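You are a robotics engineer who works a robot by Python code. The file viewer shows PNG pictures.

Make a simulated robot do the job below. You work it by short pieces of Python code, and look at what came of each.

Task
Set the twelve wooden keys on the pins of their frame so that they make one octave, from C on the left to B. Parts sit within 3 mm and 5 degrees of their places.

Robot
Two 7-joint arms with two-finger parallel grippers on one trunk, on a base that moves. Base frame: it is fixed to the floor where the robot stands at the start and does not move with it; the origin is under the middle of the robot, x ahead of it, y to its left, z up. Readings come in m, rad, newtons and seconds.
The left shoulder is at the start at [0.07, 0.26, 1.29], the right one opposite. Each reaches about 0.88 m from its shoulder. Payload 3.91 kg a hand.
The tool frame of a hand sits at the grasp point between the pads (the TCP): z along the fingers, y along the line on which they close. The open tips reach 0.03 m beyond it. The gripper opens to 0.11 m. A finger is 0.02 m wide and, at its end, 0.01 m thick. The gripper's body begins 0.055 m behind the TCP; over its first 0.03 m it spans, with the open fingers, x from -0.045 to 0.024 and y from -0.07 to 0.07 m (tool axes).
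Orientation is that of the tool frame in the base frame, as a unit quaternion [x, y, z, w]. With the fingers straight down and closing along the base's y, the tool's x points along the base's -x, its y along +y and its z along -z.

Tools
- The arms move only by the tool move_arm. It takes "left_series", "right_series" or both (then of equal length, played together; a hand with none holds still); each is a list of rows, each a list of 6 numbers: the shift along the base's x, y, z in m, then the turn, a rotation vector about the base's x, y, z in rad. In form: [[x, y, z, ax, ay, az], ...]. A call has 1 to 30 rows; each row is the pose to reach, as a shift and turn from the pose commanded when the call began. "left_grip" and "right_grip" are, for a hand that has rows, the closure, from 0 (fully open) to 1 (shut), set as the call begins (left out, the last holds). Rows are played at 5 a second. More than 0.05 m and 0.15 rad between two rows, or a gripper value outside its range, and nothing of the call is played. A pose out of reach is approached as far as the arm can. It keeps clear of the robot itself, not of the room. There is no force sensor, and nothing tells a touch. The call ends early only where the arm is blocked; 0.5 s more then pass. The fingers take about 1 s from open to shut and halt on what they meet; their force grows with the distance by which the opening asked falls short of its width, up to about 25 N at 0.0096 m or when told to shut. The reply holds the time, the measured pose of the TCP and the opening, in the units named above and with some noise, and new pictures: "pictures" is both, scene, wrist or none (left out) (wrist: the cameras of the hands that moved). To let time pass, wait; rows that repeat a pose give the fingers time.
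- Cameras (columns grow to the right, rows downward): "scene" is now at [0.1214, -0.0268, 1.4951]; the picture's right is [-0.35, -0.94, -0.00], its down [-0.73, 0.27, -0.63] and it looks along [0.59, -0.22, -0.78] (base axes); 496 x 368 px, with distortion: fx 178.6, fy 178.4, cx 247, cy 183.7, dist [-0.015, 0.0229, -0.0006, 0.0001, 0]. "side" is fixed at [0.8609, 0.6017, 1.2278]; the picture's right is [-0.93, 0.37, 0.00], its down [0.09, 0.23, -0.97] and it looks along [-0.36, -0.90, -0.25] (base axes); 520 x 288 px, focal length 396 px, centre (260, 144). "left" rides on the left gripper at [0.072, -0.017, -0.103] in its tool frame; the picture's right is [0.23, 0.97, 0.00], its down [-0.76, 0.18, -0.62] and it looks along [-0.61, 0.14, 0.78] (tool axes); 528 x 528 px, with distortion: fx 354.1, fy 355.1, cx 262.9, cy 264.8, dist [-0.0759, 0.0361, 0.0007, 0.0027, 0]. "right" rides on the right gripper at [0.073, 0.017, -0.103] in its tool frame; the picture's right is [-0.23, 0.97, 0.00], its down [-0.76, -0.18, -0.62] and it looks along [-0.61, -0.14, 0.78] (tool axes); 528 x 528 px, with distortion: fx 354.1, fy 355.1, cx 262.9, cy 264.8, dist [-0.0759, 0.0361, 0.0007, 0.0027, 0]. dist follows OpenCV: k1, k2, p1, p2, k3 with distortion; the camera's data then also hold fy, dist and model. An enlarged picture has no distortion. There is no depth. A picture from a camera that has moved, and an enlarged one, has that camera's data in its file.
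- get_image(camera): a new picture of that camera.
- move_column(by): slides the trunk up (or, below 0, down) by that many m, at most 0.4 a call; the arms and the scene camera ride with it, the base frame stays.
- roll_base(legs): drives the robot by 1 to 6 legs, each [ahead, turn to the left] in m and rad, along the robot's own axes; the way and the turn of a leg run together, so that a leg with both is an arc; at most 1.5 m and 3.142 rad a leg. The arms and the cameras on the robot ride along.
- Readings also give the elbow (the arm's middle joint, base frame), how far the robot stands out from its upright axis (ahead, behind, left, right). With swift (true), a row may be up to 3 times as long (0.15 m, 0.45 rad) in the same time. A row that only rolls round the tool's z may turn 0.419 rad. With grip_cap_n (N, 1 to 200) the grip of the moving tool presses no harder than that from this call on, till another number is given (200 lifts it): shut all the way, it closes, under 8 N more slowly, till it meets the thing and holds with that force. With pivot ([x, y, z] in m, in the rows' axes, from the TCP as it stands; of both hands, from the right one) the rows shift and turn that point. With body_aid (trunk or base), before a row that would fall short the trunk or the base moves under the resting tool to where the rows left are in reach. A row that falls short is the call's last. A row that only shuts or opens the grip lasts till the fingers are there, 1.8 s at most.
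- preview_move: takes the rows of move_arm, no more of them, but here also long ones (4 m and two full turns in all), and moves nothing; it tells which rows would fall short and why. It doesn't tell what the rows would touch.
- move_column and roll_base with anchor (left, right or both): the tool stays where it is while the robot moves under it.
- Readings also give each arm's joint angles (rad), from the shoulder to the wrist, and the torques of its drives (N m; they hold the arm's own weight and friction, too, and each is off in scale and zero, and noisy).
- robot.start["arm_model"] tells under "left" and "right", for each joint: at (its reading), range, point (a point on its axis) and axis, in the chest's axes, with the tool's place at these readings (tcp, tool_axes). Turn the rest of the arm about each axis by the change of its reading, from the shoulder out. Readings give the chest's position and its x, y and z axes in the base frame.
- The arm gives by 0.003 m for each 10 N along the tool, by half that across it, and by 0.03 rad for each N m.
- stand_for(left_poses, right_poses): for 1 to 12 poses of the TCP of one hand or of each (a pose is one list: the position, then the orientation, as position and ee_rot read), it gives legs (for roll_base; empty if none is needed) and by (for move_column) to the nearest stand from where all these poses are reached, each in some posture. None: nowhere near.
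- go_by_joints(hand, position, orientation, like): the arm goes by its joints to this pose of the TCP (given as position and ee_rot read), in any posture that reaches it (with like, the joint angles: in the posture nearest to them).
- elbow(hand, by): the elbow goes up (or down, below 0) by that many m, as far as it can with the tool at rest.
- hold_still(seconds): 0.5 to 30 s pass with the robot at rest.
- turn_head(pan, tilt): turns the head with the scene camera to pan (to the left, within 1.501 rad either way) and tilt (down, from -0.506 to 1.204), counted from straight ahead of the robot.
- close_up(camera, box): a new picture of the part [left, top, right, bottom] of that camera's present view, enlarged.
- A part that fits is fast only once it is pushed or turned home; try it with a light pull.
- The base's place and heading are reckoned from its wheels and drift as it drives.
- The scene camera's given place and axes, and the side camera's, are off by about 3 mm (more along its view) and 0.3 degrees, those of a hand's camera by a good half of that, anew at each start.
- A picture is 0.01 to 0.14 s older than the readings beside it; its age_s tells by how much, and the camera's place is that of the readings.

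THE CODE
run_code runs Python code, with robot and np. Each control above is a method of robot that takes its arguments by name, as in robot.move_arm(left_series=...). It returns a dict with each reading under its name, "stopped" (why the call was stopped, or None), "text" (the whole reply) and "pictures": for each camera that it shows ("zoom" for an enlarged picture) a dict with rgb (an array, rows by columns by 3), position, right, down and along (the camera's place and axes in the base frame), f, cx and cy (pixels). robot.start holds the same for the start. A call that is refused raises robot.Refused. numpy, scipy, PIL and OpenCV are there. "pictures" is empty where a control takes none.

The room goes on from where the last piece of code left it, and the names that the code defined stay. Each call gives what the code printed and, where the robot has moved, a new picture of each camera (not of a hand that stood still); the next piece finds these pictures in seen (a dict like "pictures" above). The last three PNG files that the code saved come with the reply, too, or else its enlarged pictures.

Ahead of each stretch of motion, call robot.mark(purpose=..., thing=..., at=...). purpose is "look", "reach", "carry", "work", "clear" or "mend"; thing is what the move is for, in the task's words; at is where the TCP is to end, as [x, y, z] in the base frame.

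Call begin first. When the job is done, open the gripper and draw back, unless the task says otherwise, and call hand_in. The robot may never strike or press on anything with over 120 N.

Request:
begin()

```text
The code runs in /workdir/runs/start0.
clock: 0.0
left_position: [0.4558, 0.0406, 1.2408]
left_ee_rot: [0.0, 1.0, 0.0, 0.0]
left_grip_width: 0.1101
left_joint angles: [2.393, 0.082, -1.997, 1.799, -1.031, 0.721, -2.974]
left_joint torques: [15.92, 3.84, 5.62, -4.17, -0.12, -0.15, 0.03]
left_elbow: [0.3363, 0.2627, 1.5584]
right_position: [0.4383, -0.3338, 1.2406]
right_ee_rot: [0.0, 1.0, 0.0, 0.0]
right_grip_width: 0.1101
right_joint angles: [-0.452, 2.513, 0.623, 2.065, -1.058, 0.665, 2.759]
right_joint torques: [15.98, 5.78, 5.06, -3.99, 0.08, -0.13, 0.01]
right_elbow: [0.2327, -0.4687, 1.5608]
trunk travel left (down, up): [-0.8, 0.14]
robot x, y, heading: [0.0006, 0.0035, 0.002]
stands out: [0.504, 0.284, 0.333, 0.549]
chest position: [0.0004, -0.0014, 1.2895]
chest axes: [[1.0, 0.0, -0.0002], [0.0, 1.0, 0.0001], [0.0002, -0.0001, 1.0]]
head pan, tilt: [-0.358, 0.892]
at 0 s; pictures: scene, right, left, side
```

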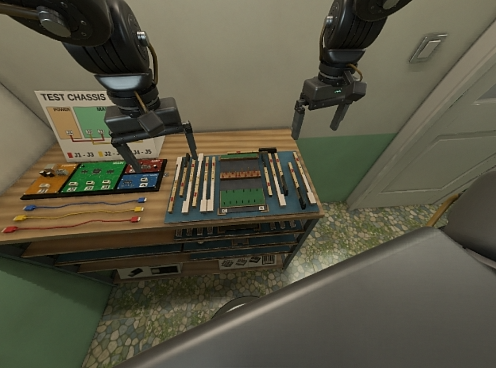

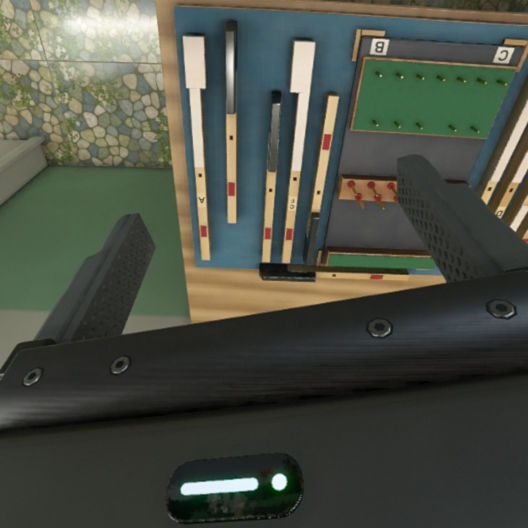

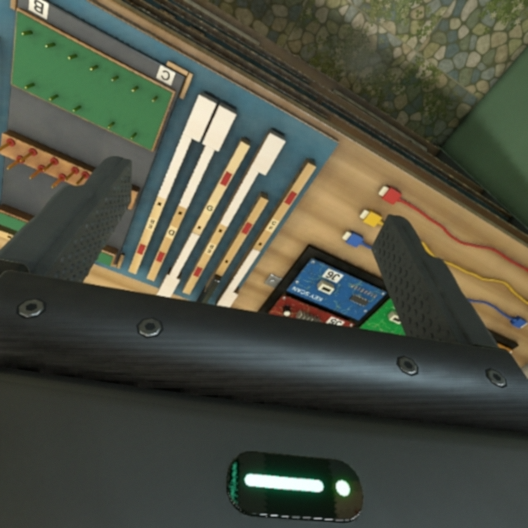

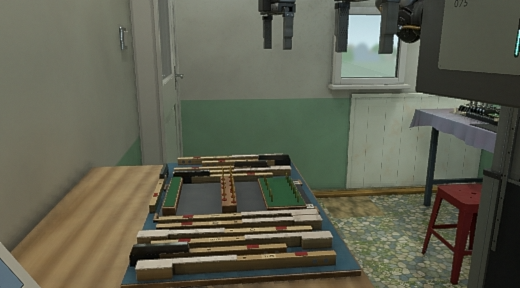

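```python
import numpy as np, cv2, json
from PIL import Image
s=robot.start
print(s.keys())
for k,v in s['pictures'].items():
    print(k,{a:b for a,b in v.items() if a!='rgb'})
print(s['arm_model'])
r=robot.close_up(camera='scene',box=[150,130,330,240])
print({a:b for a,b in r['pictures']['zoom'].items() if a!='rgb'}, r['pictures']['zoom']['rgb'].shape)
Z0=r['pictures']['zoom']
r=robot.close_up(camera='side',box=[110,140,380,288])
Z1=r['pictures']['zoom']
print(r['text'])
```

```text
dict_keys(['stopped', 'text', 'clock', 'left_position', 'left_ee_rot', 'left_grip_width', 'left_joint angles', 'left_joint torques', 'left_elbow', 'right_position', 'right_ee_rot', 'right_grip_width', 'right_joint angles', 'right_joint torques', 'right_elbow', 'trunk travel left (down, up)', 'robot x, y, heading', 'stands out', 'chest position', 'chest axes', 'head pan, tilt', 'pictures', 'arm_model'])
scene {'position': array([ 0.1214, -0.0268,  1.4951]), 'right': array([-3.496e-01, -9.369e-01, -1.000e-04]), 'down': array([-0.7291,  0.2721, -0.6279]), 'along': array([ 0.5883, -0.2195, -0.7783]), 'f': 178.6, 'cx': 247.0, 'cy': 183.7, 'fy': 178.4, 'dist': array([-0.015 ,  0.0229, -0.0006,  0.0001,  0.    ]), 'model': 'radial', 'age_s': 0.019}
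right {'position': array([ 0.3686, -0.319 ,  1.3455]), 'right': array([ 0.2282,  0.9736, -0.0013]), 'down': array([ 0.7613, -0.1776,  0.6236]), 'along': array([ 0.6069, -0.1433, -0.7817]), 'f': 354.1, 'cx': 262.9, 'cy': 264.8, 'fy': 355.1, 'dist': array([-0.0759,  0.0361,  0.0007,  0.0027,  0.    ]), 'model': 'radial', 'age_s': 0.028}
left {'position': array([0.3823, 0.0254, 1.3446]), 'right': array([-2.267e-01,  9.740e-01,  4.000e-04]), 'down': array([0.7621, 0.1772, 0.6228]), 'along': array([ 0.6065,  0.1415, -0.7824]), 'f': 354.1, 'cx': 262.9, 'cy': 264.8, 'fy': 355.1, 'dist': array([-0.0759,  0.0361,  0.0007,  0.0027,  0.    ]), 'model': 'radial', 'age_s': 0.027}
side {'position': array([0.8609, 0.6017, 1.2278]), 'right': array([-0.9287,  0.3709,  0.    ]), 'down': array([ 0.0928,  0.2325, -0.9682]), 'along': array([-0.3591, -0.8991, -0.2503]), 'f': 395.6, 'cx': 260.0, 'cy': 144.0, 'age_s': 0.036}
{'left': {'at': [2.39302, 0.08255, -1.99648, 1.79961, -1.03184, 0.72134, -2.97317], 'range': [[-1.15192, 2.96706], [-0.40143, 2.56563], [-2.56563, 2.56563], [0.03491, 2.51327], [-1.46608, 1.46608], [-2.00713, 2.00713], [-3.00197, 3.00197]], 'point': [[0.0698, 0.188, 0.0001], [0.0698, 0.2603, 0.0], [0.1468, 0.2697, 0.083], [0.3374, 0.2634, 0.2694], [0.4046, 0.05, 0.2004], [0.4551, 0.0415, 0.1421], [0.455, 0.0415, 0.0871]], 'axis': [[0.0, -1.0, 0.0001], [-0.7328, 0.0001, 0.6804], [-0.6781, -0.0825, -0.7303], [0.6442, 0.4115, -0.6447], [-0.7407, 0.1255, -0.66], [0.1669, 0.986, 0.0002], [0.0005, -0.0002, 1.0]], 'slides': [False, False, False, False, False, False, False], 'tcp': [0.455, 0.0415, -0.0479], 'tool_axes': [[-1.0, -0.0007, 0.0005], [-0.0007, 1.0, 0.0002], [-0.0005, 0.0002, -1.0]]}, 'right': {'at': [-0.45291, 2.5124, 0.62238, 2.0656, -1.0568, 0.66497, 2.75919], 'range':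 [[-1.15192, 2.96706], [-0.40143, 2.56563], [-2.56563, 2.56563], [0.03491, 2.51327], [-1.46608, 1.46608], [-2.00713, 2.00713], [-3.00197, 3.00197]], 'point': [[0.0698, -0.1876, 0.0001], [0.0698, -0.26, 0.0001], [0.1099, -0.3268, 0.0827], [0.2309, -0.468, 0.2738], [0.3945, -0.316, 0.2033], [0.4389, -0.3339, 0.1423], [0.4389, -0.3339, 0.0873]], 'axis': [[0.0, -1.0, 0.0001], [-0.8993, 0.0001, 0.4374], [0.3537, -0.5884, 0.7271], [-0.3151, 0.657, 0.6849], [0.7294, -0.294, 0.6177], [0.3738, 0.9275, 0.0001], [0.0007, -0.0002, -1.0]], 'slides': [False, False, False, False, False, False, False], 'tcp': [0.439, -0.3339, -0.0477], 'tool_axes': [[-1.0, 0.0007, -0.0007], [0.0007, 1.0, -0.0002], [0.0007, -0.0002, -1.0]]}}
{'position': array([ 0.1214, -0.0268,  1.4951]), 'right': array([-3.496e-01, -9.369e-01, -1.000e-04]), 'down': array([-0.7291,  0.2721, -0.6279]), 'along': array([ 0.5883, -0.2195, -0.7783]), 'f': 490.8, 'cx': 267.1, 'cy': 180.5, 'age_s': 0.019} (369, 496, 3)
1.93 times; it has an f, cx and cy of its own
at 0 s; pictures: 002_zoom.png, 003_zoom.png
```

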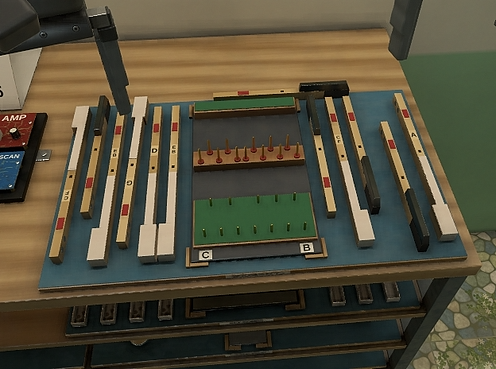

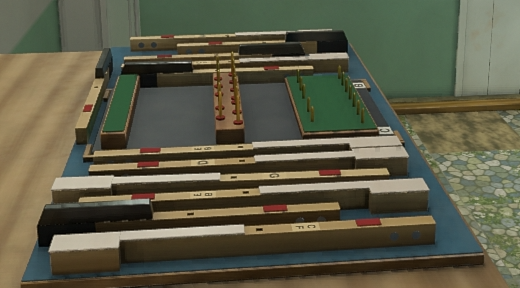

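```python
def zoom(cam,box):
    r=robot.close_up(camera=cam,box=box)
    return r['pictures']['zoom']
Za=zoom('scene',[160,148,243,222])
Zb=zoom('scene',[205,148,288,222])
Zc=zoom('scene',[245,145,328,222])
for z in (Za,Zb,Zc): print(z['f'],z['cx'],z['cy'],z['rgb'].shape)
```

```text
887.1 474.4 177.8 (369, 496, 3)
888.0 250.4 177.6 (369, 496, 3)
853.2 58.7 185.1 (369, 496, 3)
at 0 s; pictures: 004_zoom.png, 005_zoom.png, 006_zoom.png
```

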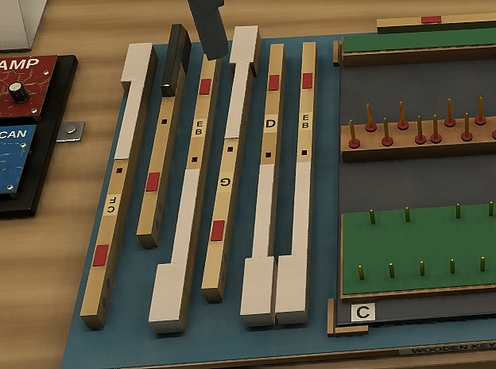

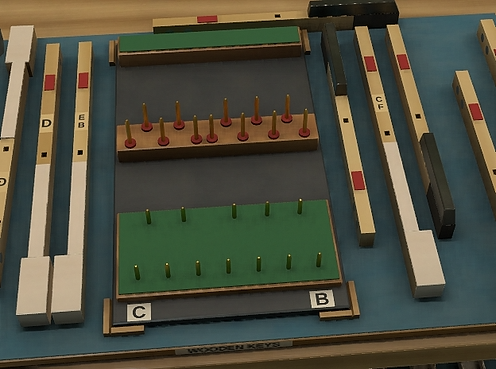

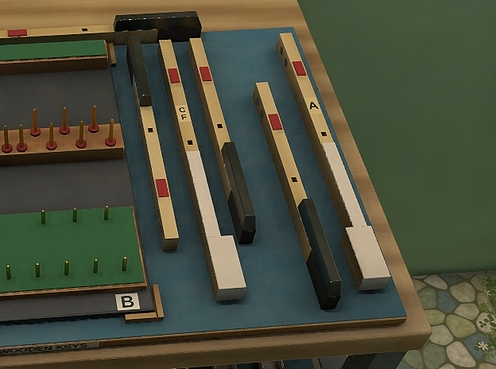

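```python
Ra=zoom('right',[160,0,360,290])
Rb=zoom('right',[330,10,528,290])
La=zoom('left',[100,60,340,310])
for z in (Ra,Rb,La): print(z['f'],z['cx'],z['cy'],z['rgb'].shape)
```

```text
623.1 270.7 483.3 (528, 528, 3)
645.5 21.2 481.1 (528, 528, 3)
725.4 356.9 434.0 (528, 528, 3)
at 0 s; pictures: 007_zoom.png, 008_zoom.png, 009_zoom.png
```

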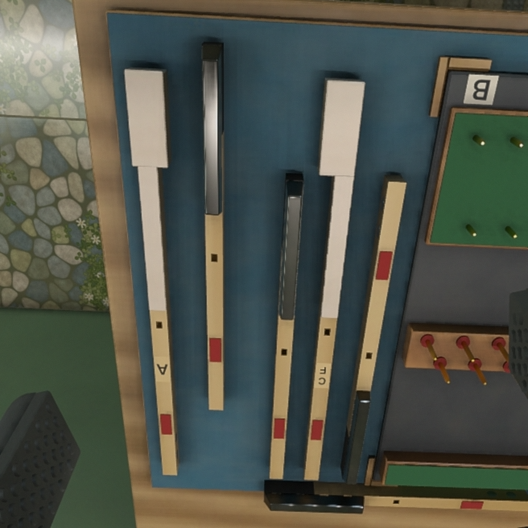

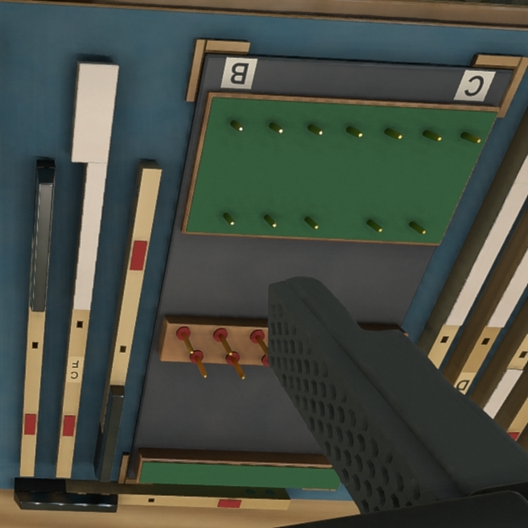

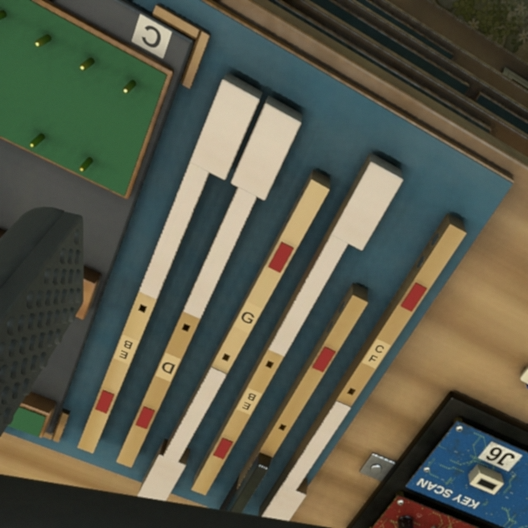

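```python
def proj(c,P):
    P=np.atleast_2d(np.asarray(P,float))-c['position']
    x=P@c['right'];y=P@c['down'];z=P@c['along']
    x=x/z;y=y/z
    if 'dist' in c and c['dist'] is not None:
        k1,k2,p1,p2,k3=c['dist'];r2=x*x+y*y
        d=1+k1*r2+k2*r2*r2+k3*r2**3
        x,y=x*d+2*p1*x*y+p2*(r2+2*x*x),y*d+p1*(r2+2*y*y)+2*p2*x*y
    return np.stack([c['cx']+c['f']*x,c['cy']+c.get('fy',c['f'])*y],-1)
def ray(c,px):
    u,v=px
    x=(u-c['cx'])/c['f'];y=(v-c['cy'])/c.get('fy',c['f'])
    if 'dist' in c and c['dist'] is not None:
        K=np.eye(3)
        q=cv2.undistortPoints(np.array([[[x,y]]],float),K,np.array(c['dist'],float))[0,0];x,y=q
    d=c['along']+x*c['right']+y*c['down']
    return d/np.linalg.norm(d)
def onz(c,px,z):
    d=ray(c,px);return c['position']+d*(z-c['position'][2])/d[2]
def tri(obs):
    A=np.zeros((3,3));b=np.zeros(3)
    for c,px in obs:
        d=ray(c,px);M=np.eye(3)-np.outer(d,d);A+=M;b+=M@c['position']
    P=np.linalg.solve(A,b)
    return P,[np.round(proj(c,P)[0]-px,1) for c,px in obs]
np.set_printoptions(precision=4,suppress=True,linewidth=160)
print('holeA',tri([(Ra,(159,325)),(Zc,(323.5,134))]))
print('holeCF',tri([(Ra,(327,332)),(Zc,(190,142.5))]))
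print('holeblk',tri([(Ra,(214,258)),(Zc,(294,179.5))]))
print('holeEB',tri([(La,(143,308)),(Za,(304,153))]))
print('holeD',tri([(La,(186,327)),(Za,(268.5,154.5))]))
print('holeCF',tri([(La,(351,391)),(Za,(119.5,170.5))]))
print('pinB tip',tri([(Rb,(240,127)),(Zb,(319,253))]))
print('pinC tip',tri([(Rb,(477,139)),(Zb,(135,266)),(La,(126,90))]))
print('mat corner',tri([(Ra,(107,12)),(Zc,(407,319))]))
```

```text
holeA (array([ 0.5439, -0.4494,  0.8995]), [array([-1.9, -1.5]), array([-1.6, -0.9])])
holeCF (array([ 0.5769, -0.3258,  0.902 ]), [array([-1.7, -2.1]), array([-1.6, -1.5])])
holeblk (array([ 0.5043, -0.3941,  0.9008]), [array([-2. , -1.8]), array([-1.8, -1. ])])
holeEB (array([ 0.657 , -0.0642,  0.8922]), [array([ 0., -0.]), array([ 0.1, -0. ])])
holeD (array([ 0.6649, -0.0338,  0.8936]), [array([-0.5,  0.1]), array([-0.2,  0.3])])
holeCF (array([0.6919, 0.0926, 0.8943]), [array([-0.6, -0. ]), array([-0.4,  0.2])])
pinB tip (array([ 0.4684, -0.2122,  0.9197]), [array([-1.5, -2. ]), array([-1.3, -1.2])])
pinC tip (array([ 0.5077, -0.0747,  0.9181]), [array([-1.1, -1.3]), array([-1.1, -1. ]), array([-0.3, -0.4])])
mat corner (array([ 0.3563, -0.4195,  0.8768]), [array([-3.3, -2.4]), array([-2.6, -0.7])])
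at 0 s; pictures: none, as the robot has not moved
```

```python
TH=np.deg2rad(-16.0)
O=np.array([0.488,-0.1435,0])
def axes(th): return np.array([np.cos(th),np.sin(th),0]),np.array([-np.sin(th),np.cos(th),0])
EU,EV=axes(TH)  # u: along keys (away), v: to the left
def W(u,v,z): return O+u*EU+v*EV+np.array([0,0,z])
def UV(P): 
    P=np.asarray(P,float)-O
    return np.array([P@EU,P@EV,P[...,2]]).T
def ortho(c,z,u0,u1,v0,v1,res=0.0005,grid=True):
    us=np.arange(u1,u0,-res);vs=np.arange(v1,v0,-res)
    U,V=np.meshgrid(us,vs,indexing='ij')
    P=O+U[...,None]*EU+V[...,None]*EV+np.array([0,0,z])
    q=proj(c,P.reshape(-1,3)).reshape(U.shape+(2,)).astype(np.float32)
    im=cv2.remap(np.ascontiguousarray(c['rgb']),q[...,0],q[...,1],cv2.INTER_CUBIC)
    if grid:
        st=0.05 if res>0.0003 else 0.02
        for u in np.arange(np.ceil(u0/st)*st,u1,st):
            r=int(round((u1-u)/res));cv2.line(im,(0,r),(12,r),(255,255,0),1);cv2.putText(im,'%d'%round(u*1000),(14,r+4),0,0.4,(255,255,0),1)
        for v in np.arange(np.ceil(v0/st)*st,v1,st):
            cc=int(round((v1-v)/res));cv2.line(im,(cc,0),(cc,12),(255,255,0),1);cv2.putText(im,'%d'%round(v*1000),(cc-12,24),0,0.4,(255,255,0),1)
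    return im
def save(im,n): Image.fromarray(im).save(n)
Sall=zoom('scene',[160,140,328,225])
ims=[ortho(z,0.896,-0.07,0.33,-0.33,0.33,0.0006) for z in (Za,Zb,Zc)]
im=ims[1].copy();w=im.shape[1]
im[:,:int(w*0.37)]=ims[0][:,:int(w*0.37)];im[:,int(w*0.64):]=ims[2][:,int(w*0.64):]
save(im,'o_scene.png')
save(np.hstack([ortho(La,0.894,-0.07,0.33,0.0,0.33,0.0006),ortho(Ra,0.9,-0.07,0.33,-0.33,0.0,0.0006)]),'o_w.png')
```

```text
at 0 s; pictures: o_scene.png, o_w.png
```

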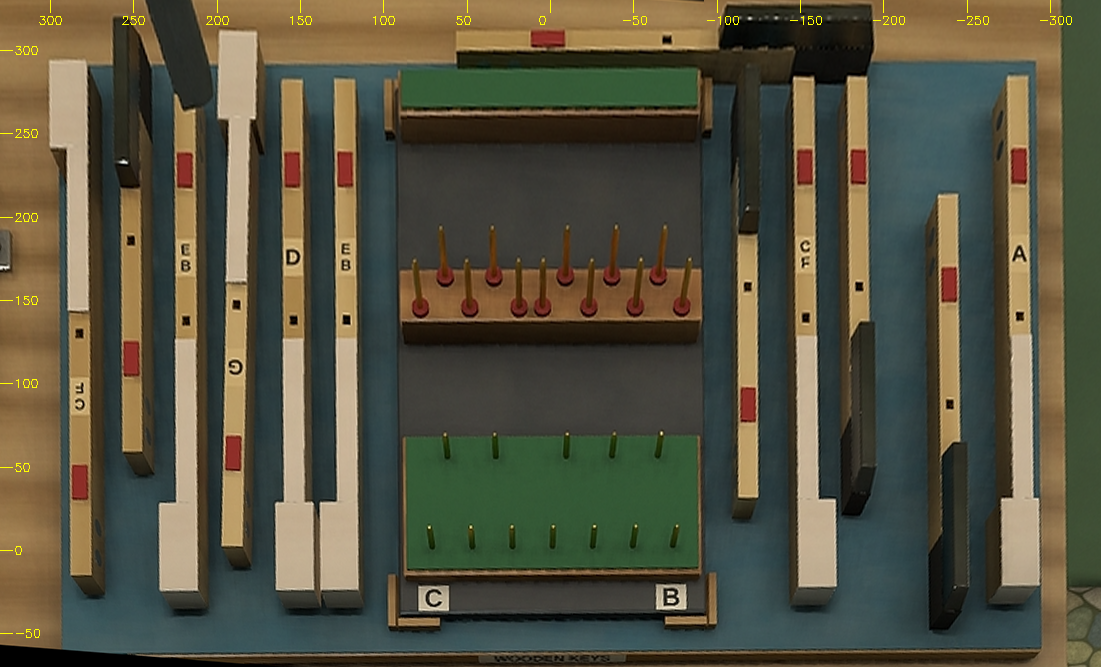

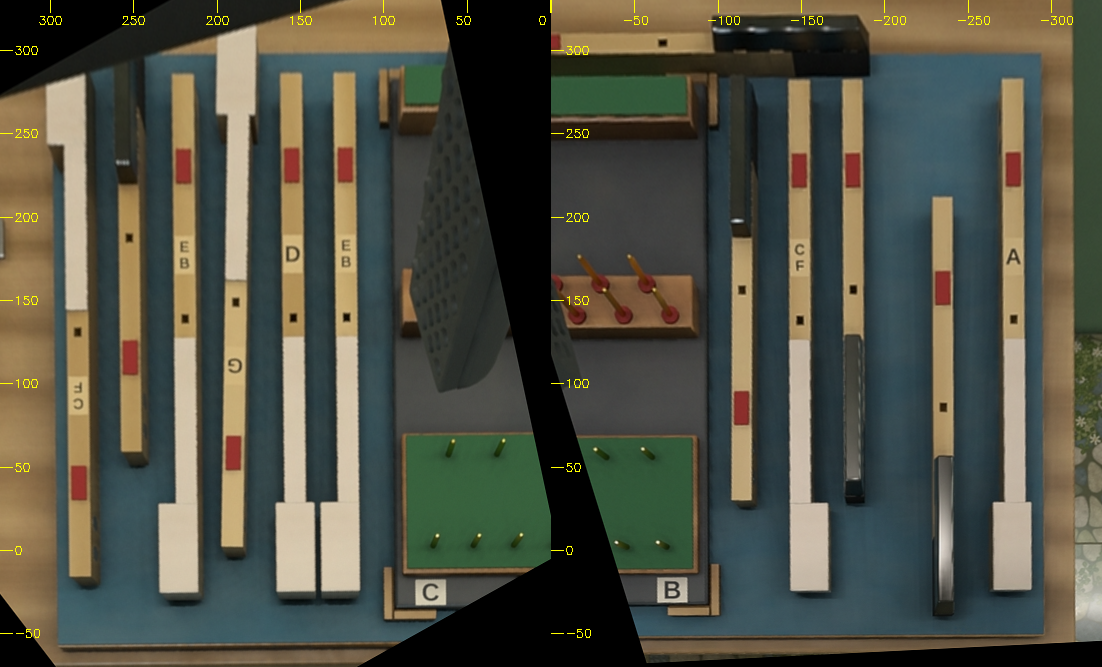

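```python
from scipy.spatial.transform import Rotation as Rot
Zbase=zoom('scene',[170,215,330,335])
Zs=zoom('side',[240,0,420,100])
sc=robot.start['pictures']['scene']
for z in (0.1,0.2,0.3,0.4): print(z,UV(onz(sc,(240,296),z)),onz(sc,(240,296),z))
print('table edge',UV(onz(Zb,(250,366),0.87)), 'robot',UV([0,0,0]))
def quat(yaw): return (Rot.from_euler('z',yaw)*Rot.from_quat([0,1,0,0])).as_quat()
def pose(u,v,z,yaw): return list(W(u,v,z))+list(quat(TH+yaw))
Lp=[pose(.165,.283,.92,np.pi),pose(.235,.252,.93,np.pi),pose(.11,.22,.92,0),pose(.11,.08,.94,0),pose(.11,-.078,.94,0),pose(.11,-.078,1.0,0)]
Rp=[pose(.305,-.115,.92,np.pi/2),pose(.205,-.115,.93,np.pi),pose(.11,-.28,.92,0),pose(.11,.005,.94,0),pose(.11,-.078,1.0,0)]
r=robot.stand_for(left_poses=Lp,right_poses=Rp);print(r['text'])
r=robot.stand_for(right_poses=Rp);print(r['text'])
r=robot.stand_for(left_poses=Lp);print(r['text'])
```

```text
0.1 [-0.2195  0.0452  0.1   ] [ 0.2894 -0.0396  0.1   ]
0.2 [-0.2314  0.0427  0.2   ] [ 0.2774 -0.0386  0.2   ]
0.3 [-0.2432  0.0403  0.3   ] [ 0.2653 -0.0377  0.3   ]
0.4 [-0.255   0.0379  0.4   ] [ 0.2533 -0.0368  0.4   ]
table edge [-0.0681 -0.0132  0.87  ] robot [-0.5086  0.0034  0.    ]
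legs: None
by: None
legs: [[0.15, 0.0]]
by: -0.2
legs: [[0.075, 0.0], [0.0, -0.524]]
by: -0.1
at 0 s; pictures: scene, side, 011_zoom.png, 012_zoom.png
```

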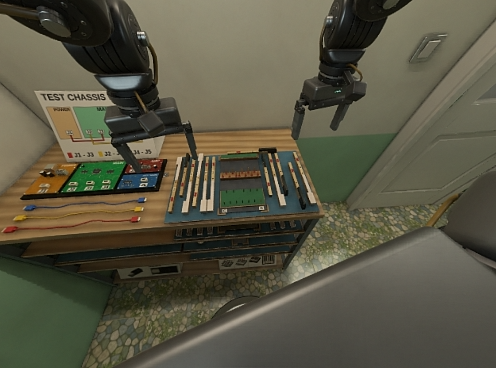

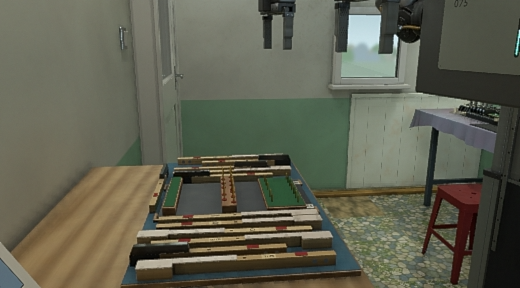

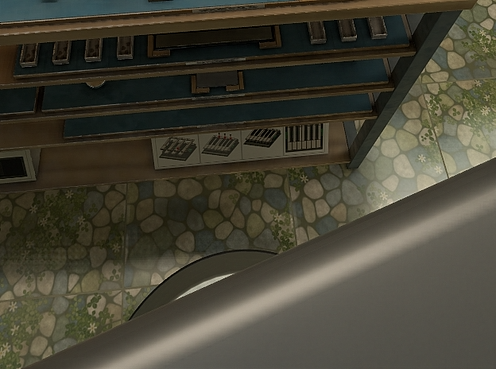

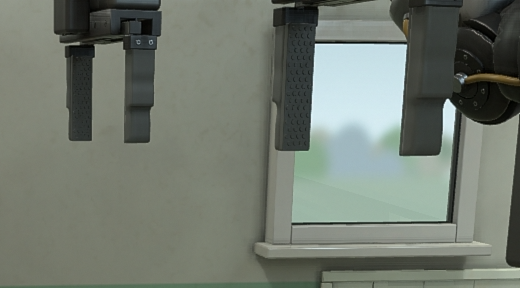

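```python
Zk=zoom('scene',[215,248,282,276])
Zf=zoom('side',[325,0,405,60])
Zp=zoom('side',[205,160,300,215])
for px in [(200,178),(100,186),(345,167)]:
    print([UV(onz(Zbase,px,z)) for z in (0.0,0.1,0.15)])
print('shelf edges',[UV(onz(Zbase,(250,57),z)) for z in (0.6,0.65,0.7)])
```

```text
[array([-0.0519,  0.0824,  0.    ]), array([-0.0742,  0.0776,  0.1   ]), array([-0.0853,  0.0752,  0.15  ])]
[array([-0.0508,  0.3298,  0.    ]), array([-0.0731,  0.3085,  0.1   ]), array([-0.0843,  0.2978,  0.15  ])]
[array([-0.055 , -0.2836,  0.    ]), array([-0.077 , -0.2639,  0.1   ]), array([-0.0881, -0.254 ,  0.15  ])]
shelf edges [array([-0.0024, -0.0379,  0.6   ]), array([-0.0238, -0.0352,  0.65  ]), array([-0.0451, -0.0324,  0.7   ])]
at 0 s; pictures: 017_zoom.png, 018_zoom.png, 019_zoom.png
```

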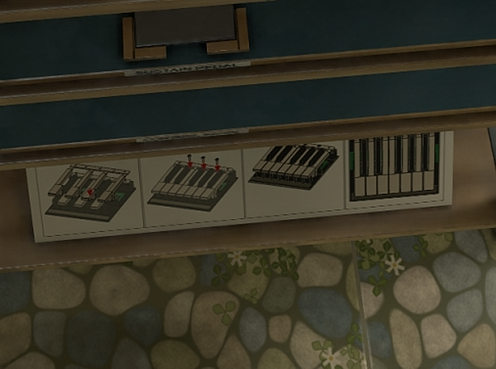

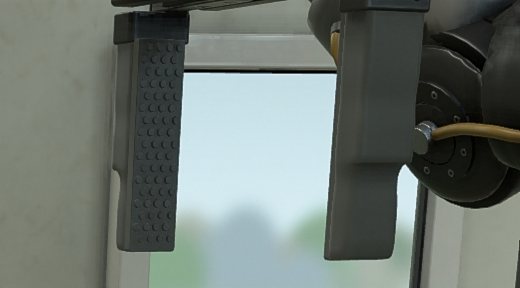

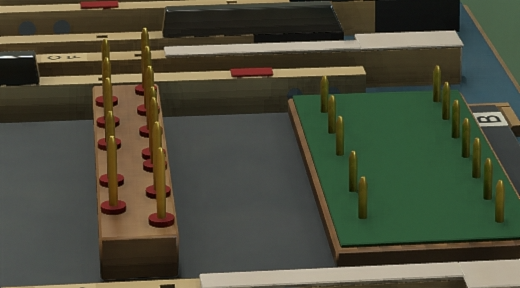

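```python
from scipy.optimize import least_squares
AM=robot.start['arm_model']
def fk(hand,q):
    m=AM[hand];Rr=np.eye(3);t=np.zeros(3);el=None
    for i in range(7):
        a=np.array(m['axis'][i]);p=np.array(m['point'][i])
        if i==3: el=Rr@p+t
        Ri=Rot.from_rotvec(a/np.linalg.norm(a)*(q[i]-m['at'][i])).as_matrix()
        t=Rr@(p-Ri@p)+t;Rr=Rr@Ri
    return Rr@np.array(m['tcp'])+t,Rr@np.array(m['tool_axes']).T,el
def ik(hand,P,Rm,q0,w=0.002):
    m=AM[hand];lo,hi=np.array(m['range']).T
    def f(q):
        p,R_,_=fk(hand,q)
        return np.r_[p-P,0.2*Rot.from_matrix(R_@Rm.T).as_rotvec(),w*(q-q0)[:6]]
    lo=lo.copy();hi=hi.copy();lo[6]=-7;hi[6]=7
    r=least_squares(f,np.clip(q0,lo+1e-3,hi-1e-3),bounds=(lo,hi))
    return r.x,np.linalg.norm(r.fun[:6])
def evalstand(ahead,turn,dz):
    x=ahead*np.sinc(turn/np.pi);y=ahead*(1-np.cos(turn))/turn if turn else 0
    Rb_=Rot.from_euler('z',turn).as_matrix();c=np.array([x,y,1.2895+dz])
    print('stand',UV(c))
    for hand,pts in (('left',[(.17,.283,.92),(.235,.252,.93),(.11,.22,.92),(.11,.122,.92),(.11,.08,.95),(.11,-.022,.95),(.11,-.078,.95),(.11,-.078,1.02)]),('right',[(.305,-.115,.915),(.205,-.115,.93),(.11,-.28,.92),(.04,-.235,.93),(.11,-.15,.92),(.11,.005,.95),(.11,.005,1.02)])):
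        for p in pts:
            P=Rb_.T@(W(*p)-c);Rm=Rb_.T@Rot.from_quat(quat(TH)).as_matrix()
            q,e=ik(hand,P,Rm,np.array(AM[hand]['at']))
            print(hand,p,np.round(q,2),round(e,4),np.round(fk(hand,q)[2],2))
evalstand(0.115,np.deg2rad(-9),-0.1)
```

```text
stand [-0.3961  0.0263  1.1895]
left (0.17, 0.283, 0.92) [ 1.92  0.23 -2.33  1.48 -0.93  0.4  -3.59] 0.0 [0.43 0.33 0.11]
left (0.235, 0.252, 0.93) [ 1.86  0.04 -2.39  1.09 -0.94  0.61 -3.7 ] 0.0 [0.44 0.25 0.09]
left (0.11, 0.22, 0.92) [ 1.96  0.19 -2.26  1.74 -0.91  0.28 -3.32] 0.0 [0.43 0.31 0.12]
left (0.11, 0.122, 0.92) [ 1.94 -0.03 -2.21  1.63 -0.9   0.33 -3.18] 0.0 [0.43 0.22 0.12]
left (0.11, 0.08, 0.95) [ 2.   -0.12 -2.17  1.57 -0.91  0.42 -3.13] 0.0 [0.42 0.19 0.14]
left (0.11, -0.022, 0.95) [ 1.99 -0.38 -2.18  1.31 -0.9   0.56 -3.07] 0.0 [0.39 0.1  0.12]
left (0.11, -0.078, 0.95) [ 1.71 -0.4  -1.71  1.04 -1.4   0.2  -3.38] 0.0164 [0.4  0.08 0.04]
left (0.11, -0.078, 1.02) [ 1.92 -0.4  -1.77  1.09 -1.35  0.43 -3.31] 0.0166 [0.39 0.08 0.11]
right (0.305, -0.115, 0.915) [-1.15  2.57  0.79  1.61 -0.68  0.23  2.78] 0.1024 [ 0.38 -0.45  0.11]
right (0.205, -0.115, 0.93) [-1.15  2.57  0.9   1.8  -0.87  0.2   2.91] 0.0569 [ 0.38 -0.45  0.12]
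right (0.11, -0.28, 0.92) [-0.97  2.44  0.52  2.02 -0.83  0.16  2.83] 0.0 [ 0.33 -0.49  0.15]
right (0.04, -0.235, 0.93) [-0.94  2.48  0.59  2.3  -0.84  0.03  3.1 ] 0.0 [ 0.34 -0.48  0.16]
right (0.11, -0.15, 0.92) [-1.15  2.57  0.9   2.04 -0.97  0.11  3.08] 0.0164 [ 0.38 -0.45  0.12]
right (0.11, 0.005, 0.95) [-1.15  2.57  1.07  2.1  -0.82  0.11  3.21] 0.1011 [ 0.38 -0.44  0.12]
right (0.11, 0.005, 1.02) [-1.15  2.57  1.29  2.07 -1.03  0.22  3.25] 0.0875 [ 0.38 -0.44  0.13]
at 0 s; pictures: none, as the robot has not moved
```

```python
rng=np.random.default_rng(0)
def scan(hand,P,Rm,n=60):
    m=AM[hand];lo,hi=np.array(m['range']).T;out=[]
    for _ in range(n):
        q0=lo+(hi-lo)*rng.random(7)
        q,e=ik(hand,P,Rm,q0,w=1e-5)
        if e<1e-3:
            q[6]=(q[6]+np.pi)%(2*np.pi)-np.pi
            out.append((fk(hand,q)[2],q,np.minimum(q-lo,hi-q)[:6].min()))
    out.sort(key=lambda a:a[0][2]);return out
def standT(ahead,turn,dz):
    x=ahead*np.sinc(turn/np.pi);y=ahead*(1-np.cos(turn))/turn if turn else 0
    return Rot.from_euler('z',turn).as_matrix(),np.array([x,y,1.2895+dz])
Rb_,c_=standT(0.115,np.deg2rad(-12),-0.05)
for hand,p in (('left',(.11,0.02,.95)),('right',(.11,-0.02,.95))):
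    o=scan(hand,Rb_.T@(W(*p)-c_),Rb_.T@Rot.from_quat(quat(TH)).as_matrix(),50)
    print(hand)
    for el,q,mg in o: print(np.round(el,2),np.round(q,2),round(mg,2))
```

```text
left
[0.44 0.19 0.  ] [ 1.58 -0.11 -1.68  1.34 -1.47  0.04  2.95] 0.0
[0.44 0.19 0.  ] [ 1.58 -0.11 -1.68  1.34 -1.47  0.04  2.95] 0.0
[0.44 0.19 0.  ] [ 1.58 -0.11 -1.68  1.34 -1.46  0.04  2.95] 0.0
[0.44 0.19 0.  ] [ 1.59 -0.11 -1.69  1.34 -1.46  0.04  2.95] 0.01
[0.44 0.19 0.  ] [ 1.59 -0.11 -1.69  1.34 -1.46  0.04  2.96] 0.01
[0.44 0.19 0.  ] [ 1.59 -0.11 -1.69  1.34 -1.46  0.04  2.96] 0.01
[0.44 0.19 0.  ] [ 1.59 -0.12 -1.69  1.34 -1.45  0.05  2.96] 0.01
[0.44 0.19 0.01] [ 1.6  -0.12 -1.7   1.34 -1.44  0.06  2.96] 0.02
[0.44 0.18 0.02] [ 1.63 -0.12 -1.77  1.36 -1.38  0.1   2.99] 0.08
[0.44 0.18 0.02] [ 1.64 -0.12 -1.78  1.37 -1.37  0.11  2.99] 0.09
[0.44 0.18 0.02] [ 1.64 -0.12 -1.79  1.37 -1.37  0.12  2.99] 0.1
[0.44 0.18 0.06] [ 1.75 -0.15 -1.97  1.42 -1.18  0.24  3.08] 0.25
[0.43 0.17 0.06] [ 1.77 -0.15 -1.99  1.43 -1.15  0.26  3.09] 0.25
[0.43 0.17 0.07] [ 1.81 -0.17 -2.06  1.44 -1.07  0.3   3.13] 0.23
[0.42 0.16 0.1 ] [ 1.89 -0.21 -2.21  1.48 -0.89  0.37 -3.06] 0.19
[0.41 0.13 0.12] [ 1.99 -0.28 -2.38  1.51 -0.65  0.44 -2.94] 0.12
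right
[ 0.45 -0.31  0.  ] [ 1.58  0.2  -1.68  1.67 -1.47  0.    3.11] 0.0
[ 0.45 -0.31  0.  ] [ 1.58  0.2  -1.68  1.67 -1.47  0.    3.11] 0.0
[ 0.45 -0.3   0.  ] [ 1.59  0.2  -1.68  1.67 -1.46  0.    3.11] 0.0
[ 0.45 -0.3   0.  ] [ 1.59  0.2  -1.68  1.67 -1.46  0.    3.11] 0.0
[ 0.45 -0.3   0.  ] [ 1.59  0.2  -1.68  1.67 -1.46  0.01  3.11] 0.0
[ 0.45 -0.3   0.  ] [ 1.59  0.2  -1.68  1.67 -1.46  0.01  3.11] 0.01
[ 0.45 -0.3   0.01] [ 1.59  0.2  -1.69  1.67 -1.45  0.01  3.11] 0.01
[ 0.45 -0.3   0.01] [ 1.6   0.2  -1.71  1.68 -1.44  0.02  3.12] 0.03
[ 0.45 -0.3   0.02] [ 1.65  0.19 -1.79  1.69 -1.36  0.06  3.14] 0.1
[ 0.45 -0.3   0.03] [ 1.67  0.19 -1.82  1.69 -1.33  0.07 -3.14] 0.13
[ 0.45 -0.3   0.03] [ 1.68  0.19 -1.83  1.7  -1.32  0.08 -3.14] 0.15
[ 0.44 -0.29  0.06] [ 1.77  0.16 -1.98  1.72 -1.17  0.14 -3.09] 0.3
[ 0.44 -0.29  0.07] [ 1.78  0.15 -2.    1.72 -1.15  0.15 -3.08] 0.32
[ 0.44 -0.28  0.09] [ 1.86  0.12 -2.13  1.74 -1.01  0.2  -3.04] 0.44
[ 0.43 -0.26  0.12] [ 1.95  0.05 -2.3   1.76 -0.82  0.25 -2.97] 0.27
at 0 s; pictures: none, as the robot has not moved
```

```python
def ikm(hand,P,Rm,q0):
    m=AM[hand];lo,hi=np.array(m['range']).T;mid=(lo+hi)/2;hw=(hi-lo)/2
    def f(q):
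        p,R_,_=fk(hand,q)
        return np.r_[p-P,0.2*Rot.from_matrix(R_@Rm.T).as_rotvec(),0.002*(((q-mid)/hw)**4)[:6]]
    lo=lo.copy();hi=hi.copy();lo[6]=-7;hi[6]=7
    r=least_squares(f,np.clip(q0,lo+1e-3,hi-1e-3),bounds=(lo,hi))
    return r.x,np.linalg.norm(r.fun[:6]),np.minimum(r.x-lo,hi-r.x)[:6].min()
PTS=[(.17,.283,.92),(.235,.252,.93),(.235,.252,1.02),(.11,.22,.92),(.11,.122,.92),(.11,.08,.95),(.11,-.078,.95),(.11,0,1.03),(.305,-.115,.915),(.305,-.115,1.01),(.205,-.115,.93),(.11,-.28,.92),(.11,-.28,1.01),(.04,-.235,.93)]
def ev(ahead,turn,dz,verbose=False):
    Rb_,c=standT(ahead,np.deg2rad(turn),dz);res=[]
    for p in PTS:
        P=Rb_.T@(W(*p)-c);Rm=Rb_.T@Rot.from_quat(quat(TH)).as_matrix()
        q,e,mg=ikm('left',P,Rm,np.array(AM['left']['at']))
        res.append((e,mg,q[6],q[3]))
        if verbose: print(p,np.round(q,2),round(e,4),round(mg,2),np.round(fk('left',q)[2],2))
    res=np.array(res)
    print(ahead,turn,dz,'stand',np.round(UV(c),3),'err %.4f minmargin %.2f q7 %.2f..%.2f q4min %.2f'%(res[:,0].max(),res[:,1].min(),res[:,2].min(),res[:,2].max(),res[:,3].min()))
for turn in (-45,-55,-65,-75):
    for dz in (0,-0.07,-0.14):
        ev(0.115,turn,dz)
```

```text
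0.115 -45 0 stand [-0.397 -0.009  1.29 ] err 0.0000 minmargin 0.13 q7 -3.75..-2.64 q4min 0.77
0.115 -45 -0.07 stand [-0.397 -0.009  1.22 ] err 0.0000 minmargin 0.06 q7 -3.69..-2.56 q4min 0.93
0.115 -45 -0.14 stand [-0.397 -0.009  1.15 ] err 0.0001 minmargin 0.00 q7 -3.70..-2.52 q4min 0.99
0.115 -55 0 stand [-0.4   -0.019  1.29 ] err 0.0215 minmargin 0.00 q7 -3.82..-2.49 q4min 1.16
0.115 -55 -0.07 stand [-0.4   -0.019  1.22 ] err 0.0627 minmargin 0.00 q7 -3.78..-2.41 q4min 1.27
0.115 -55 -0.14 stand [-0.4   -0.019  1.15 ] err 0.1005 minmargin 0.00 q7 -3.75..-2.38 q4min 1.31
0.115 -65 0 stand [-0.404 -0.028  1.29 ] err 0.0001 minmargin 0.02 q7 -3.76..-2.38 q4min 1.39
0.115 -65 -0.07 stand [-0.404 -0.028  1.22 ] err 0.1478 minmargin 0.00 q7 -4.07..-2.29 q4min 1.30
0.115 -65 -0.14 stand [-0.404 -0.028  1.15 ] err 0.2338 minmargin 0.00 q7 -4.05..-2.26 q4min 1.34
0.115 -75 0 stand [-0.409 -0.036  1.29 ] err 0.0290 minmargin 0.00 q7 -3.85..-2.29 q4min 1.54
0.115 -75 -0.07 stand [-0.409 -0.036  1.22 ] err 0.0806 minmargin 0.00 q7 -3.89..-2.20 q4min 1.63
0.115 -75 -0.14 stand [-0.409 -0.036  1.15 ] err 0.3152 minmargin 0.00 q7 -3.88..-2.16 q4min 1.65
at 0 s; pictures: none, as the robot has not moved
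```

```python
ev(0.115,-45,0,True)
ev(0.115,-40,-0.03,True)
ev(0.115,-35,-0.03,True)
ev(0.10,-45,-0.03,True)
```

```text
(0.17, 0.283, 0.92) [ 1.46  1.41 -1.84  1.93 -1.22 -0.15 -3.71] 0.0 0.25 [ 0.16  0.63 -0.02]
(0.235, 0.252, 0.93) [ 1.61  1.24 -1.98  1.7  -1.2  -0.04 -3.75] 0.0 0.27 [ 0.22  0.61 -0.01]
(0.235, 0.252, 1.02) [ 2.04  1.24 -2.23  1.8  -1.33  0.1  -3.68] 0.0 0.13 [0.21 0.61 0.05]
(0.11, 0.22, 0.92) [ 1.52  1.3  -1.96  2.2  -1.21 -0.26 -3.36] 0.0 0.25 [ 0.2   0.62 -0.02]
(0.11, 0.122, 0.92) [ 1.59  0.98 -2.06  2.18 -1.17 -0.25 -3.06] 0.0 0.29 [ 0.3   0.56 -0.01]
(0.11, 0.08, 0.95) [ 1.71  0.86 -2.1   2.2  -1.17 -0.17 -2.92] 0.0 0.3 [0.34 0.53 0.02]
(0.11, -0.078, 0.95) [ 1.7   0.42 -2.07  1.9  -1.11 -0.03 -2.76] 0.0 0.36 [0.43 0.39 0.03]
(0.11, 0, 1.03) [ 1.94  0.63 -2.11  2.17 -1.15  0.07 -2.73] 0.0 0.32 [0.38 0.46 0.1 ]
(0.305, -0.115, 0.915) [ 1.52  0.2  -2.08  0.77 -1.16  0.33 -3.56] 0.0 0.31 [ 0.44  0.31 -0.03]
(0.305, -0.115, 1.01) [ 1.74  0.24 -2.18  0.97 -1.18  0.45 -3.44] 0.0 0.29 [0.44 0.32 0.05]
(0.205, -0.115, 0.93) [ 1.62  0.34 -2.05  1.42 -1.12  0.12 -3.11] 0.0 0.35 [0.44 0.36 0.  ]
(0.11, -0.28, 0.92) [ 1.56 -0.12 -2.05  1.07 -1.15  0.22 -2.97] 0.0 0.28 [ 0.44  0.19 -0.02]
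(0.11, -0.28, 1.01) [ 1.78 -0.1  -2.08  1.22 -1.13  0.37 -2.85] 0.0 0.3 [0.44 0.19 0.06]
(0.04, -0.235, 0.93) [ 1.63 -0.03 -2.03  1.54 -1.11  0.07 -2.64] 0.0 0.36 [0.45 0.22 0.01]
0.115 -45 0 stand [-0.397 -0.009  1.29 ] err 0.0000 minmargin 0.13 q7 -3.75..-2.64 q4min 0.77
(0.17, 0.283, 0.92) [ 1.71  1.25 -2.04  1.93 -1.24 -0.08 -3.64] 0.0 0.23 [0.21 0.61 0.01]
(0.235, 0.252, 0.93) [ 1.74  1.08 -2.08  1.69 -1.21  0.04 -3.7 ] 0.0 0.26 [0.27 0.58 0.02]
(0.235, 0.252, 1.02) [ 2.08  1.06 -2.26  1.76 -1.29  0.19 -3.65] 0.0 0.17 [0.26 0.58 0.08]
(0.11, 0.22, 0.92) [ 1.71  1.14 -2.08  2.2  -1.22 -0.17 -3.29] 0.0 0.24 [0.25 0.59 0.01]
(0.11, 0.122, 0.92) [ 1.71  0.84 -2.1   2.16 -1.17 -0.15 -3.02] 0.0 0.3 [0.34 0.52 0.02]
(0.11, 0.08, 0.95) [ 1.8   0.71 -2.11  2.16 -1.15 -0.06 -2.91] 0.0 0.31 [0.37 0.49 0.05]
(0.11, -0.078, 0.95) [ 1.77  0.29 -2.07  1.83 -1.1   0.08 -2.78] 0.0 0.37 [0.44 0.34 0.06]
(0.11, 0, 1.03) [ 2.    0.5  -2.09  2.09 -1.12  0.18 -2.76] 0.0 0.34 [0.39 0.42 0.13]
(0.305, -0.115, 0.915) [ 1.56 -0.01 -2.27  0.56 -1.14  0.56 -3.58] 0.0001 0.3 [ 0.45  0.23 -0.02]
(0.305, -0.115, 1.01) [ 1.77  0.03 -2.29  0.75 -1.19  0.65 -3.51] 0.0 0.27 [0.45 0.25 0.05]
(0.205, -0.115, 0.93) [ 1.68  0.19 -2.08  1.32 -1.12  0.22 -3.14] 0.0 0.34 [0.45 0.31 0.03]
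(0.11, -0.28, 0.92) [ 1.61 -0.28 -2.08  0.91 -1.17  0.34 -3.04] 0.0001 0.12 [ 0.43  0.13 -0.  ]
(0.11, -0.28, 1.01) [ 1.83 -0.26 -2.11  1.06 -1.15  0.51 -2.94] 0.0 0.14 [0.42 0.14 0.08]
(0.04, -0.235, 0.93) [ 1.69 -0.14 -2.02  1.45 -1.12  0.17 -2.69] 0.0 0.26 [0.44 0.18 0.03]
0.115 -40 -0.03 stand [-0.396 -0.004  1.26 ] err 0.0001 minmargin 0.12 q7 -3.70..-2.69 q4min 0.56
(0.17, 0.283, 0.92) [ 1.71  1.09 -2.06  1.87 -1.2  -0.05 -3.62] 0.0 0.27 [0.27 0.58 0.01]
(0.235, 0.252, 0.93) [ 1.72  0.92 -2.08  1.61 -1.18  0.08 -3.7 ] 0.0 0.28 [0.32 0.54 0.02]
(0.235, 0.252, 1.02) [ 2.01  0.9  -2.22  1.69 -1.25  0.23 -3.65] 0.0 0.22 [0.31 0.54 0.09]
(0.11, 0.22, 0.92) [ 1.71  0.98 -2.09  2.13 -1.19 -0.14 -3.28] 0.0 0.28 [0.3  0.56 0.02]
(0.11, 0.122, 0.92) [ 1.71  0.69 -2.09  2.08 -1.14 -0.11 -3.05] 0.0 0.32 [0.38 0.48 0.03]
(0.11, 0.08, 0.95) [ 1.79  0.58 -2.09  2.07 -1.13 -0.02 -2.94] 0.0 0.33 [0.4  0.44 0.06]
(0.11, -0.078, 0.95) [ 1.77  0.16 -2.06  1.72 -1.09  0.13 -2.84] 0.0 0.37 [0.44 0.29 0.06]
(0.11, 0, 1.03) [ 1.98  0.37 -2.08  1.98 -1.1   0.22 -2.81] 0.0 0.36 [0.41 0.37 0.13]
(0.305, -0.115, 0.915) [ 1.53 -0.2  -2.57  0.41 -0.95  0.84 -3.45] 0.0049 0.0 [ 0.44  0.17 -0.04]
(0.305, -0.115, 1.01) [ 1.72 -0.2  -2.57  0.52 -1.05  0.94 -3.48] 0.0008 0.0 [0.44 0.17 0.03]
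(0.205, -0.115, 0.93) [ 1.66  0.04 -2.08  1.16 -1.13  0.28 -3.22] 0.0 0.33 [0.45 0.25 0.02]
(0.11, -0.28, 0.92) [ 1.56 -0.4  -2.02  0.73 -1.22  0.31 -3.19] 0.0086 0.0 [ 0.41  0.09 -0.02]
(0.11, -0.28, 1.01) [ 1.78 -0.4  -2.07  0.84 -1.23  0.52 -3.09] 0.0047 0.0 [0.4  0.09 0.06]
(0.04, -0.235, 0.93) [ 1.67 -0.27 -2.    1.3  -1.16  0.21 -2.79] 0.0 0.13 [0.43 0.13 0.02]
0.115 -35 -0.03 stand [-0.395  0.     1.26 ] err 0.0086 minmargin 0.00 q7 -3.70..-2.79 q4min 0.41
(0.17, 0.283, 0.92) [ 1.66  1.4  -1.96  1.92 -1.28 -0.09 -3.7 ] 0.0 0.19 [ 0.16  0.63 -0.  ]
(0.235, 0.252, 0.93) [ 1.74  1.21 -2.06  1.68 -1.24  0.03 -3.75] 0.0 0.23 [0.23 0.61 0.01]
(0.235, 0.252, 1.02) [ 2.15  1.19 -2.3   1.75 -1.35  0.17 -3.71] 0.0 0.11 [0.22 0.6  0.07]
(0.11, 0.22, 0.92) [ 1.7   1.3  -2.05  2.2  -1.26 -0.18 -3.34] 0.0 0.21 [0.2  0.62 0.  ]
(0.11, 0.122, 0.92) [ 1.71  0.99 -2.09  2.18 -1.19 -0.16 -3.06] 0.0 0.28 [0.3  0.56 0.02]
(0.11, 0.08, 0.95) [ 1.81  0.86 -2.12  2.19 -1.18 -0.08 -2.94] 0.0 0.28 [0.33 0.53 0.05]
(0.11, -0.078, 0.95) [ 1.78  0.43 -2.08  1.89 -1.11  0.05 -2.78] 0.0 0.35 [0.42 0.39 0.06]
(0.11, 0, 1.03) [ 2.02  0.63 -2.12  2.13 -1.15  0.16 -2.77] 0.0 0.31 [0.37 0.46 0.12]
(0.305, -0.115, 0.915) [ 1.57  0.17 -2.15  0.7  -1.17  0.44 -3.59] 0.0 0.29 [ 0.45  0.3  -0.02]
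(0.305, -0.115, 1.01) [ 1.78  0.19 -2.25  0.87 -1.2   0.56 -3.5 ] 0.0 0.27 [0.44 0.31 0.06]
(0.205, -0.115, 0.93) [ 1.69  0.33 -2.08  1.39 -1.13  0.19 -3.13] 0.0 0.34 [0.44 0.36 0.03]
(0.11, -0.28, 0.92) [ 1.63 -0.12 -2.07  1.06 -1.15  0.29 -2.98] 0.0 0.28 [0.44 0.19 0.01]
(0.11, -0.28, 1.01) [ 1.84 -0.11 -2.11  1.18 -1.14  0.46 -2.89] 0.0 0.29 [0.43 0.19 0.08]
(0.04, -0.235, 0.93) [ 1.7  -0.02 -2.04  1.54 -1.1   0.14 -2.65] 0.0 0.36 [0.45 0.23 0.04]
0.1 -45 -0.03 stand [-0.412 -0.008  1.26 ] err 0.0000 minmargin 0.11 q7 -3.75..-2.65 q4min 0.70
at 0 s; pictures: none, as the robot has not moved
```

```python
S1=zoom('side',[120,225,235,288])
S2=zoom('side',[140,150,245,225])
S3=zoom('side',[245,215,360,280])
S4=Zp
```

```text
at 0 s; pictures: 020_zoom.png, 021_zoom.png, 022_zoom.png
```

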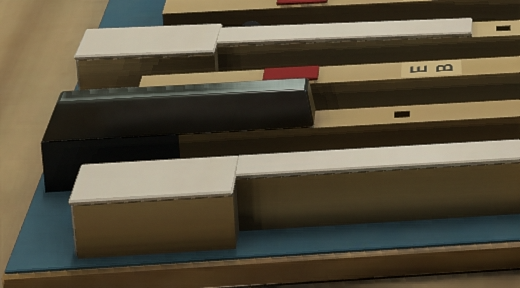

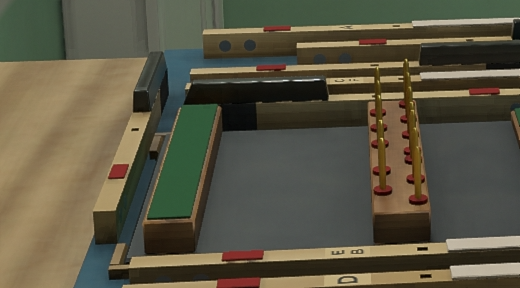

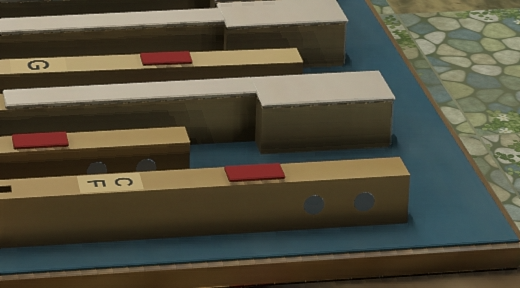

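```python
def onv(c,px,v):
    d=ray(c,px);t=(v-(c['position']-O)@EV)/(d@EV);return c['position']+t*d
def T(n,obs):
    P,e=tri(obs);print(n,np.round(UV(P)*1000,1),e);return UV(P)
a=T('CF tail top corner near',[(S3,(409,176)),(Za,(80,315)),(La,(466,234))])
print('  bottom',UV(onv(S3,(408,222),a[1]))*1000)
a=T('CF head top corner near back',[(S1,(233,193)),(Za,(121,79))])
print('  bottom',UV(onv(S1,(237,247),a[1]))*1000, 'front top',UV(onv(S1,(69,203),a[1]))*1000,'front bot',UV(onv(S1,(76,256),a[1]))*1000)
a=T('black top rear near',[(S1,(308,90)),(Za,(162,86))])
print('  cap bottom',UV(onv(S1,(313,125),a[1]+.001))*1000,'front bottom',UV(onv(S1,(47,191),a[1]+.001))*1000,'front mid',UV(onv(S1,(42,143),a[1]+.001))*1000,'front top',UV(onv(S1,(58,102),a[1]))*1000)
T('C bal tip',[(S4,(161,148)),(Zb,(126,118))])
T('C bal washer',[(S4,(161,218)),(Zb,(130,143))])
T('C# bal tip',[(S4,(112,136)),(Zb,(143,101))])
T('C# bal washer',[(S4,(113,206)),(Zb,(147,126))])
T('C front tip',[(S4,(499,180)),(Zb,(135,264))])
T('C front base',[(S4,(499,220)),(Zb,(137,279))])
T('B front tip',[(S4,(437,65)),(Zb,(319,252))])
T('B front base',[(S4,(437,100)),(Zb,(319,266))])
T('C# front tip',[(S4,(362,176)),(Zb,(147,209))])
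T('C# front base',[(S4,(363,217)),(Zb,(149,223))])
T('back rail felt corner',[(S2,(191,217)),(Zb,(118,52))])
T('back key corner',[(S2,(112,210)),(Zb,(153,26))])
print(UV(onv(S2,(113,243),0.057))*1000)
```

```text
CF tail top corner near [-20.  283.1 907.6] [array([0.8, 1.4]), array([-0.9, -1.9]), array([-0.4, -2.3])]
  bottom [-20.2387 283.1489 890.1362]
CF head top corner near back [230.1 293.7 909.1] [array([-0.5, -0.5]), array([-0. ,  0.3])]
  bottom [229.7346 293.7036 889.1311] front top [281.6625 293.7036 908.5429] front bot [280.9415 293.7036 889.2202]
black top rear near [208.1 249.8 920. ] [array([1.8, 1.6]), array([ 0.2, -0.8])]
  cap bottom [207.4766 250.7676 907.6445] front bottom [299.1948 250.7676 887.5624] front mid [299.3888 250.7676 906.0651] front top [293.0939 249.7676 920.7364]
C bal tip [130.7  76.  944.8] [array([0.4, 0.3]), array([ 0.1, -0.2])]
C bal washer [130.3  75.4 915.1] [array([2.8, 2.3]), array([ 0.4, -1.5])]
C# bal tip [149.2  61.6 945. ] [array([0.3, 0.2]), array([ 0.1, -0.1])]
C# bal washer [148.7  60.7 915. ] [array([2.1, 1.8]), array([ 0.3, -1.1])]
C front tip [ -2.1  69.9 923.7] [array([1.7, 1.1]), array([ 0.4, -0.9])]
C front base [ -3.4  69.7 906.1] [array([3.8, 2.4]), array([ 0.8, -2.1])]
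B front tip [ -1.4 -72.4 923.3] [array([1.9, 1.4]), array([ 0.4, -1.3])]
B front base [ -2.3 -73.5 905.6] [array([2.8, 2. ]), array([ 0.6, -1.9])]
C# front tip [ 50.6  60.4 923.5] [array([2.2, 1.6]), array([ 0.4, -1.3])]
C# front base [ 49.8  60.3 905.8] [array([2.8, 2.1]), array([ 0.5, -1.6])]
back rail felt corner [246.2  87.8 914.9] [array([1.8, 1.8]), array([ 0.2, -1.3])]
back key corner [291.   54.9 906.3] [array([2.3, 2.4]), array([ 0.3, -1.7])]
[292.3962  57.     889.7685]
at 0 s; pictures: none, as the robot has not moved
```

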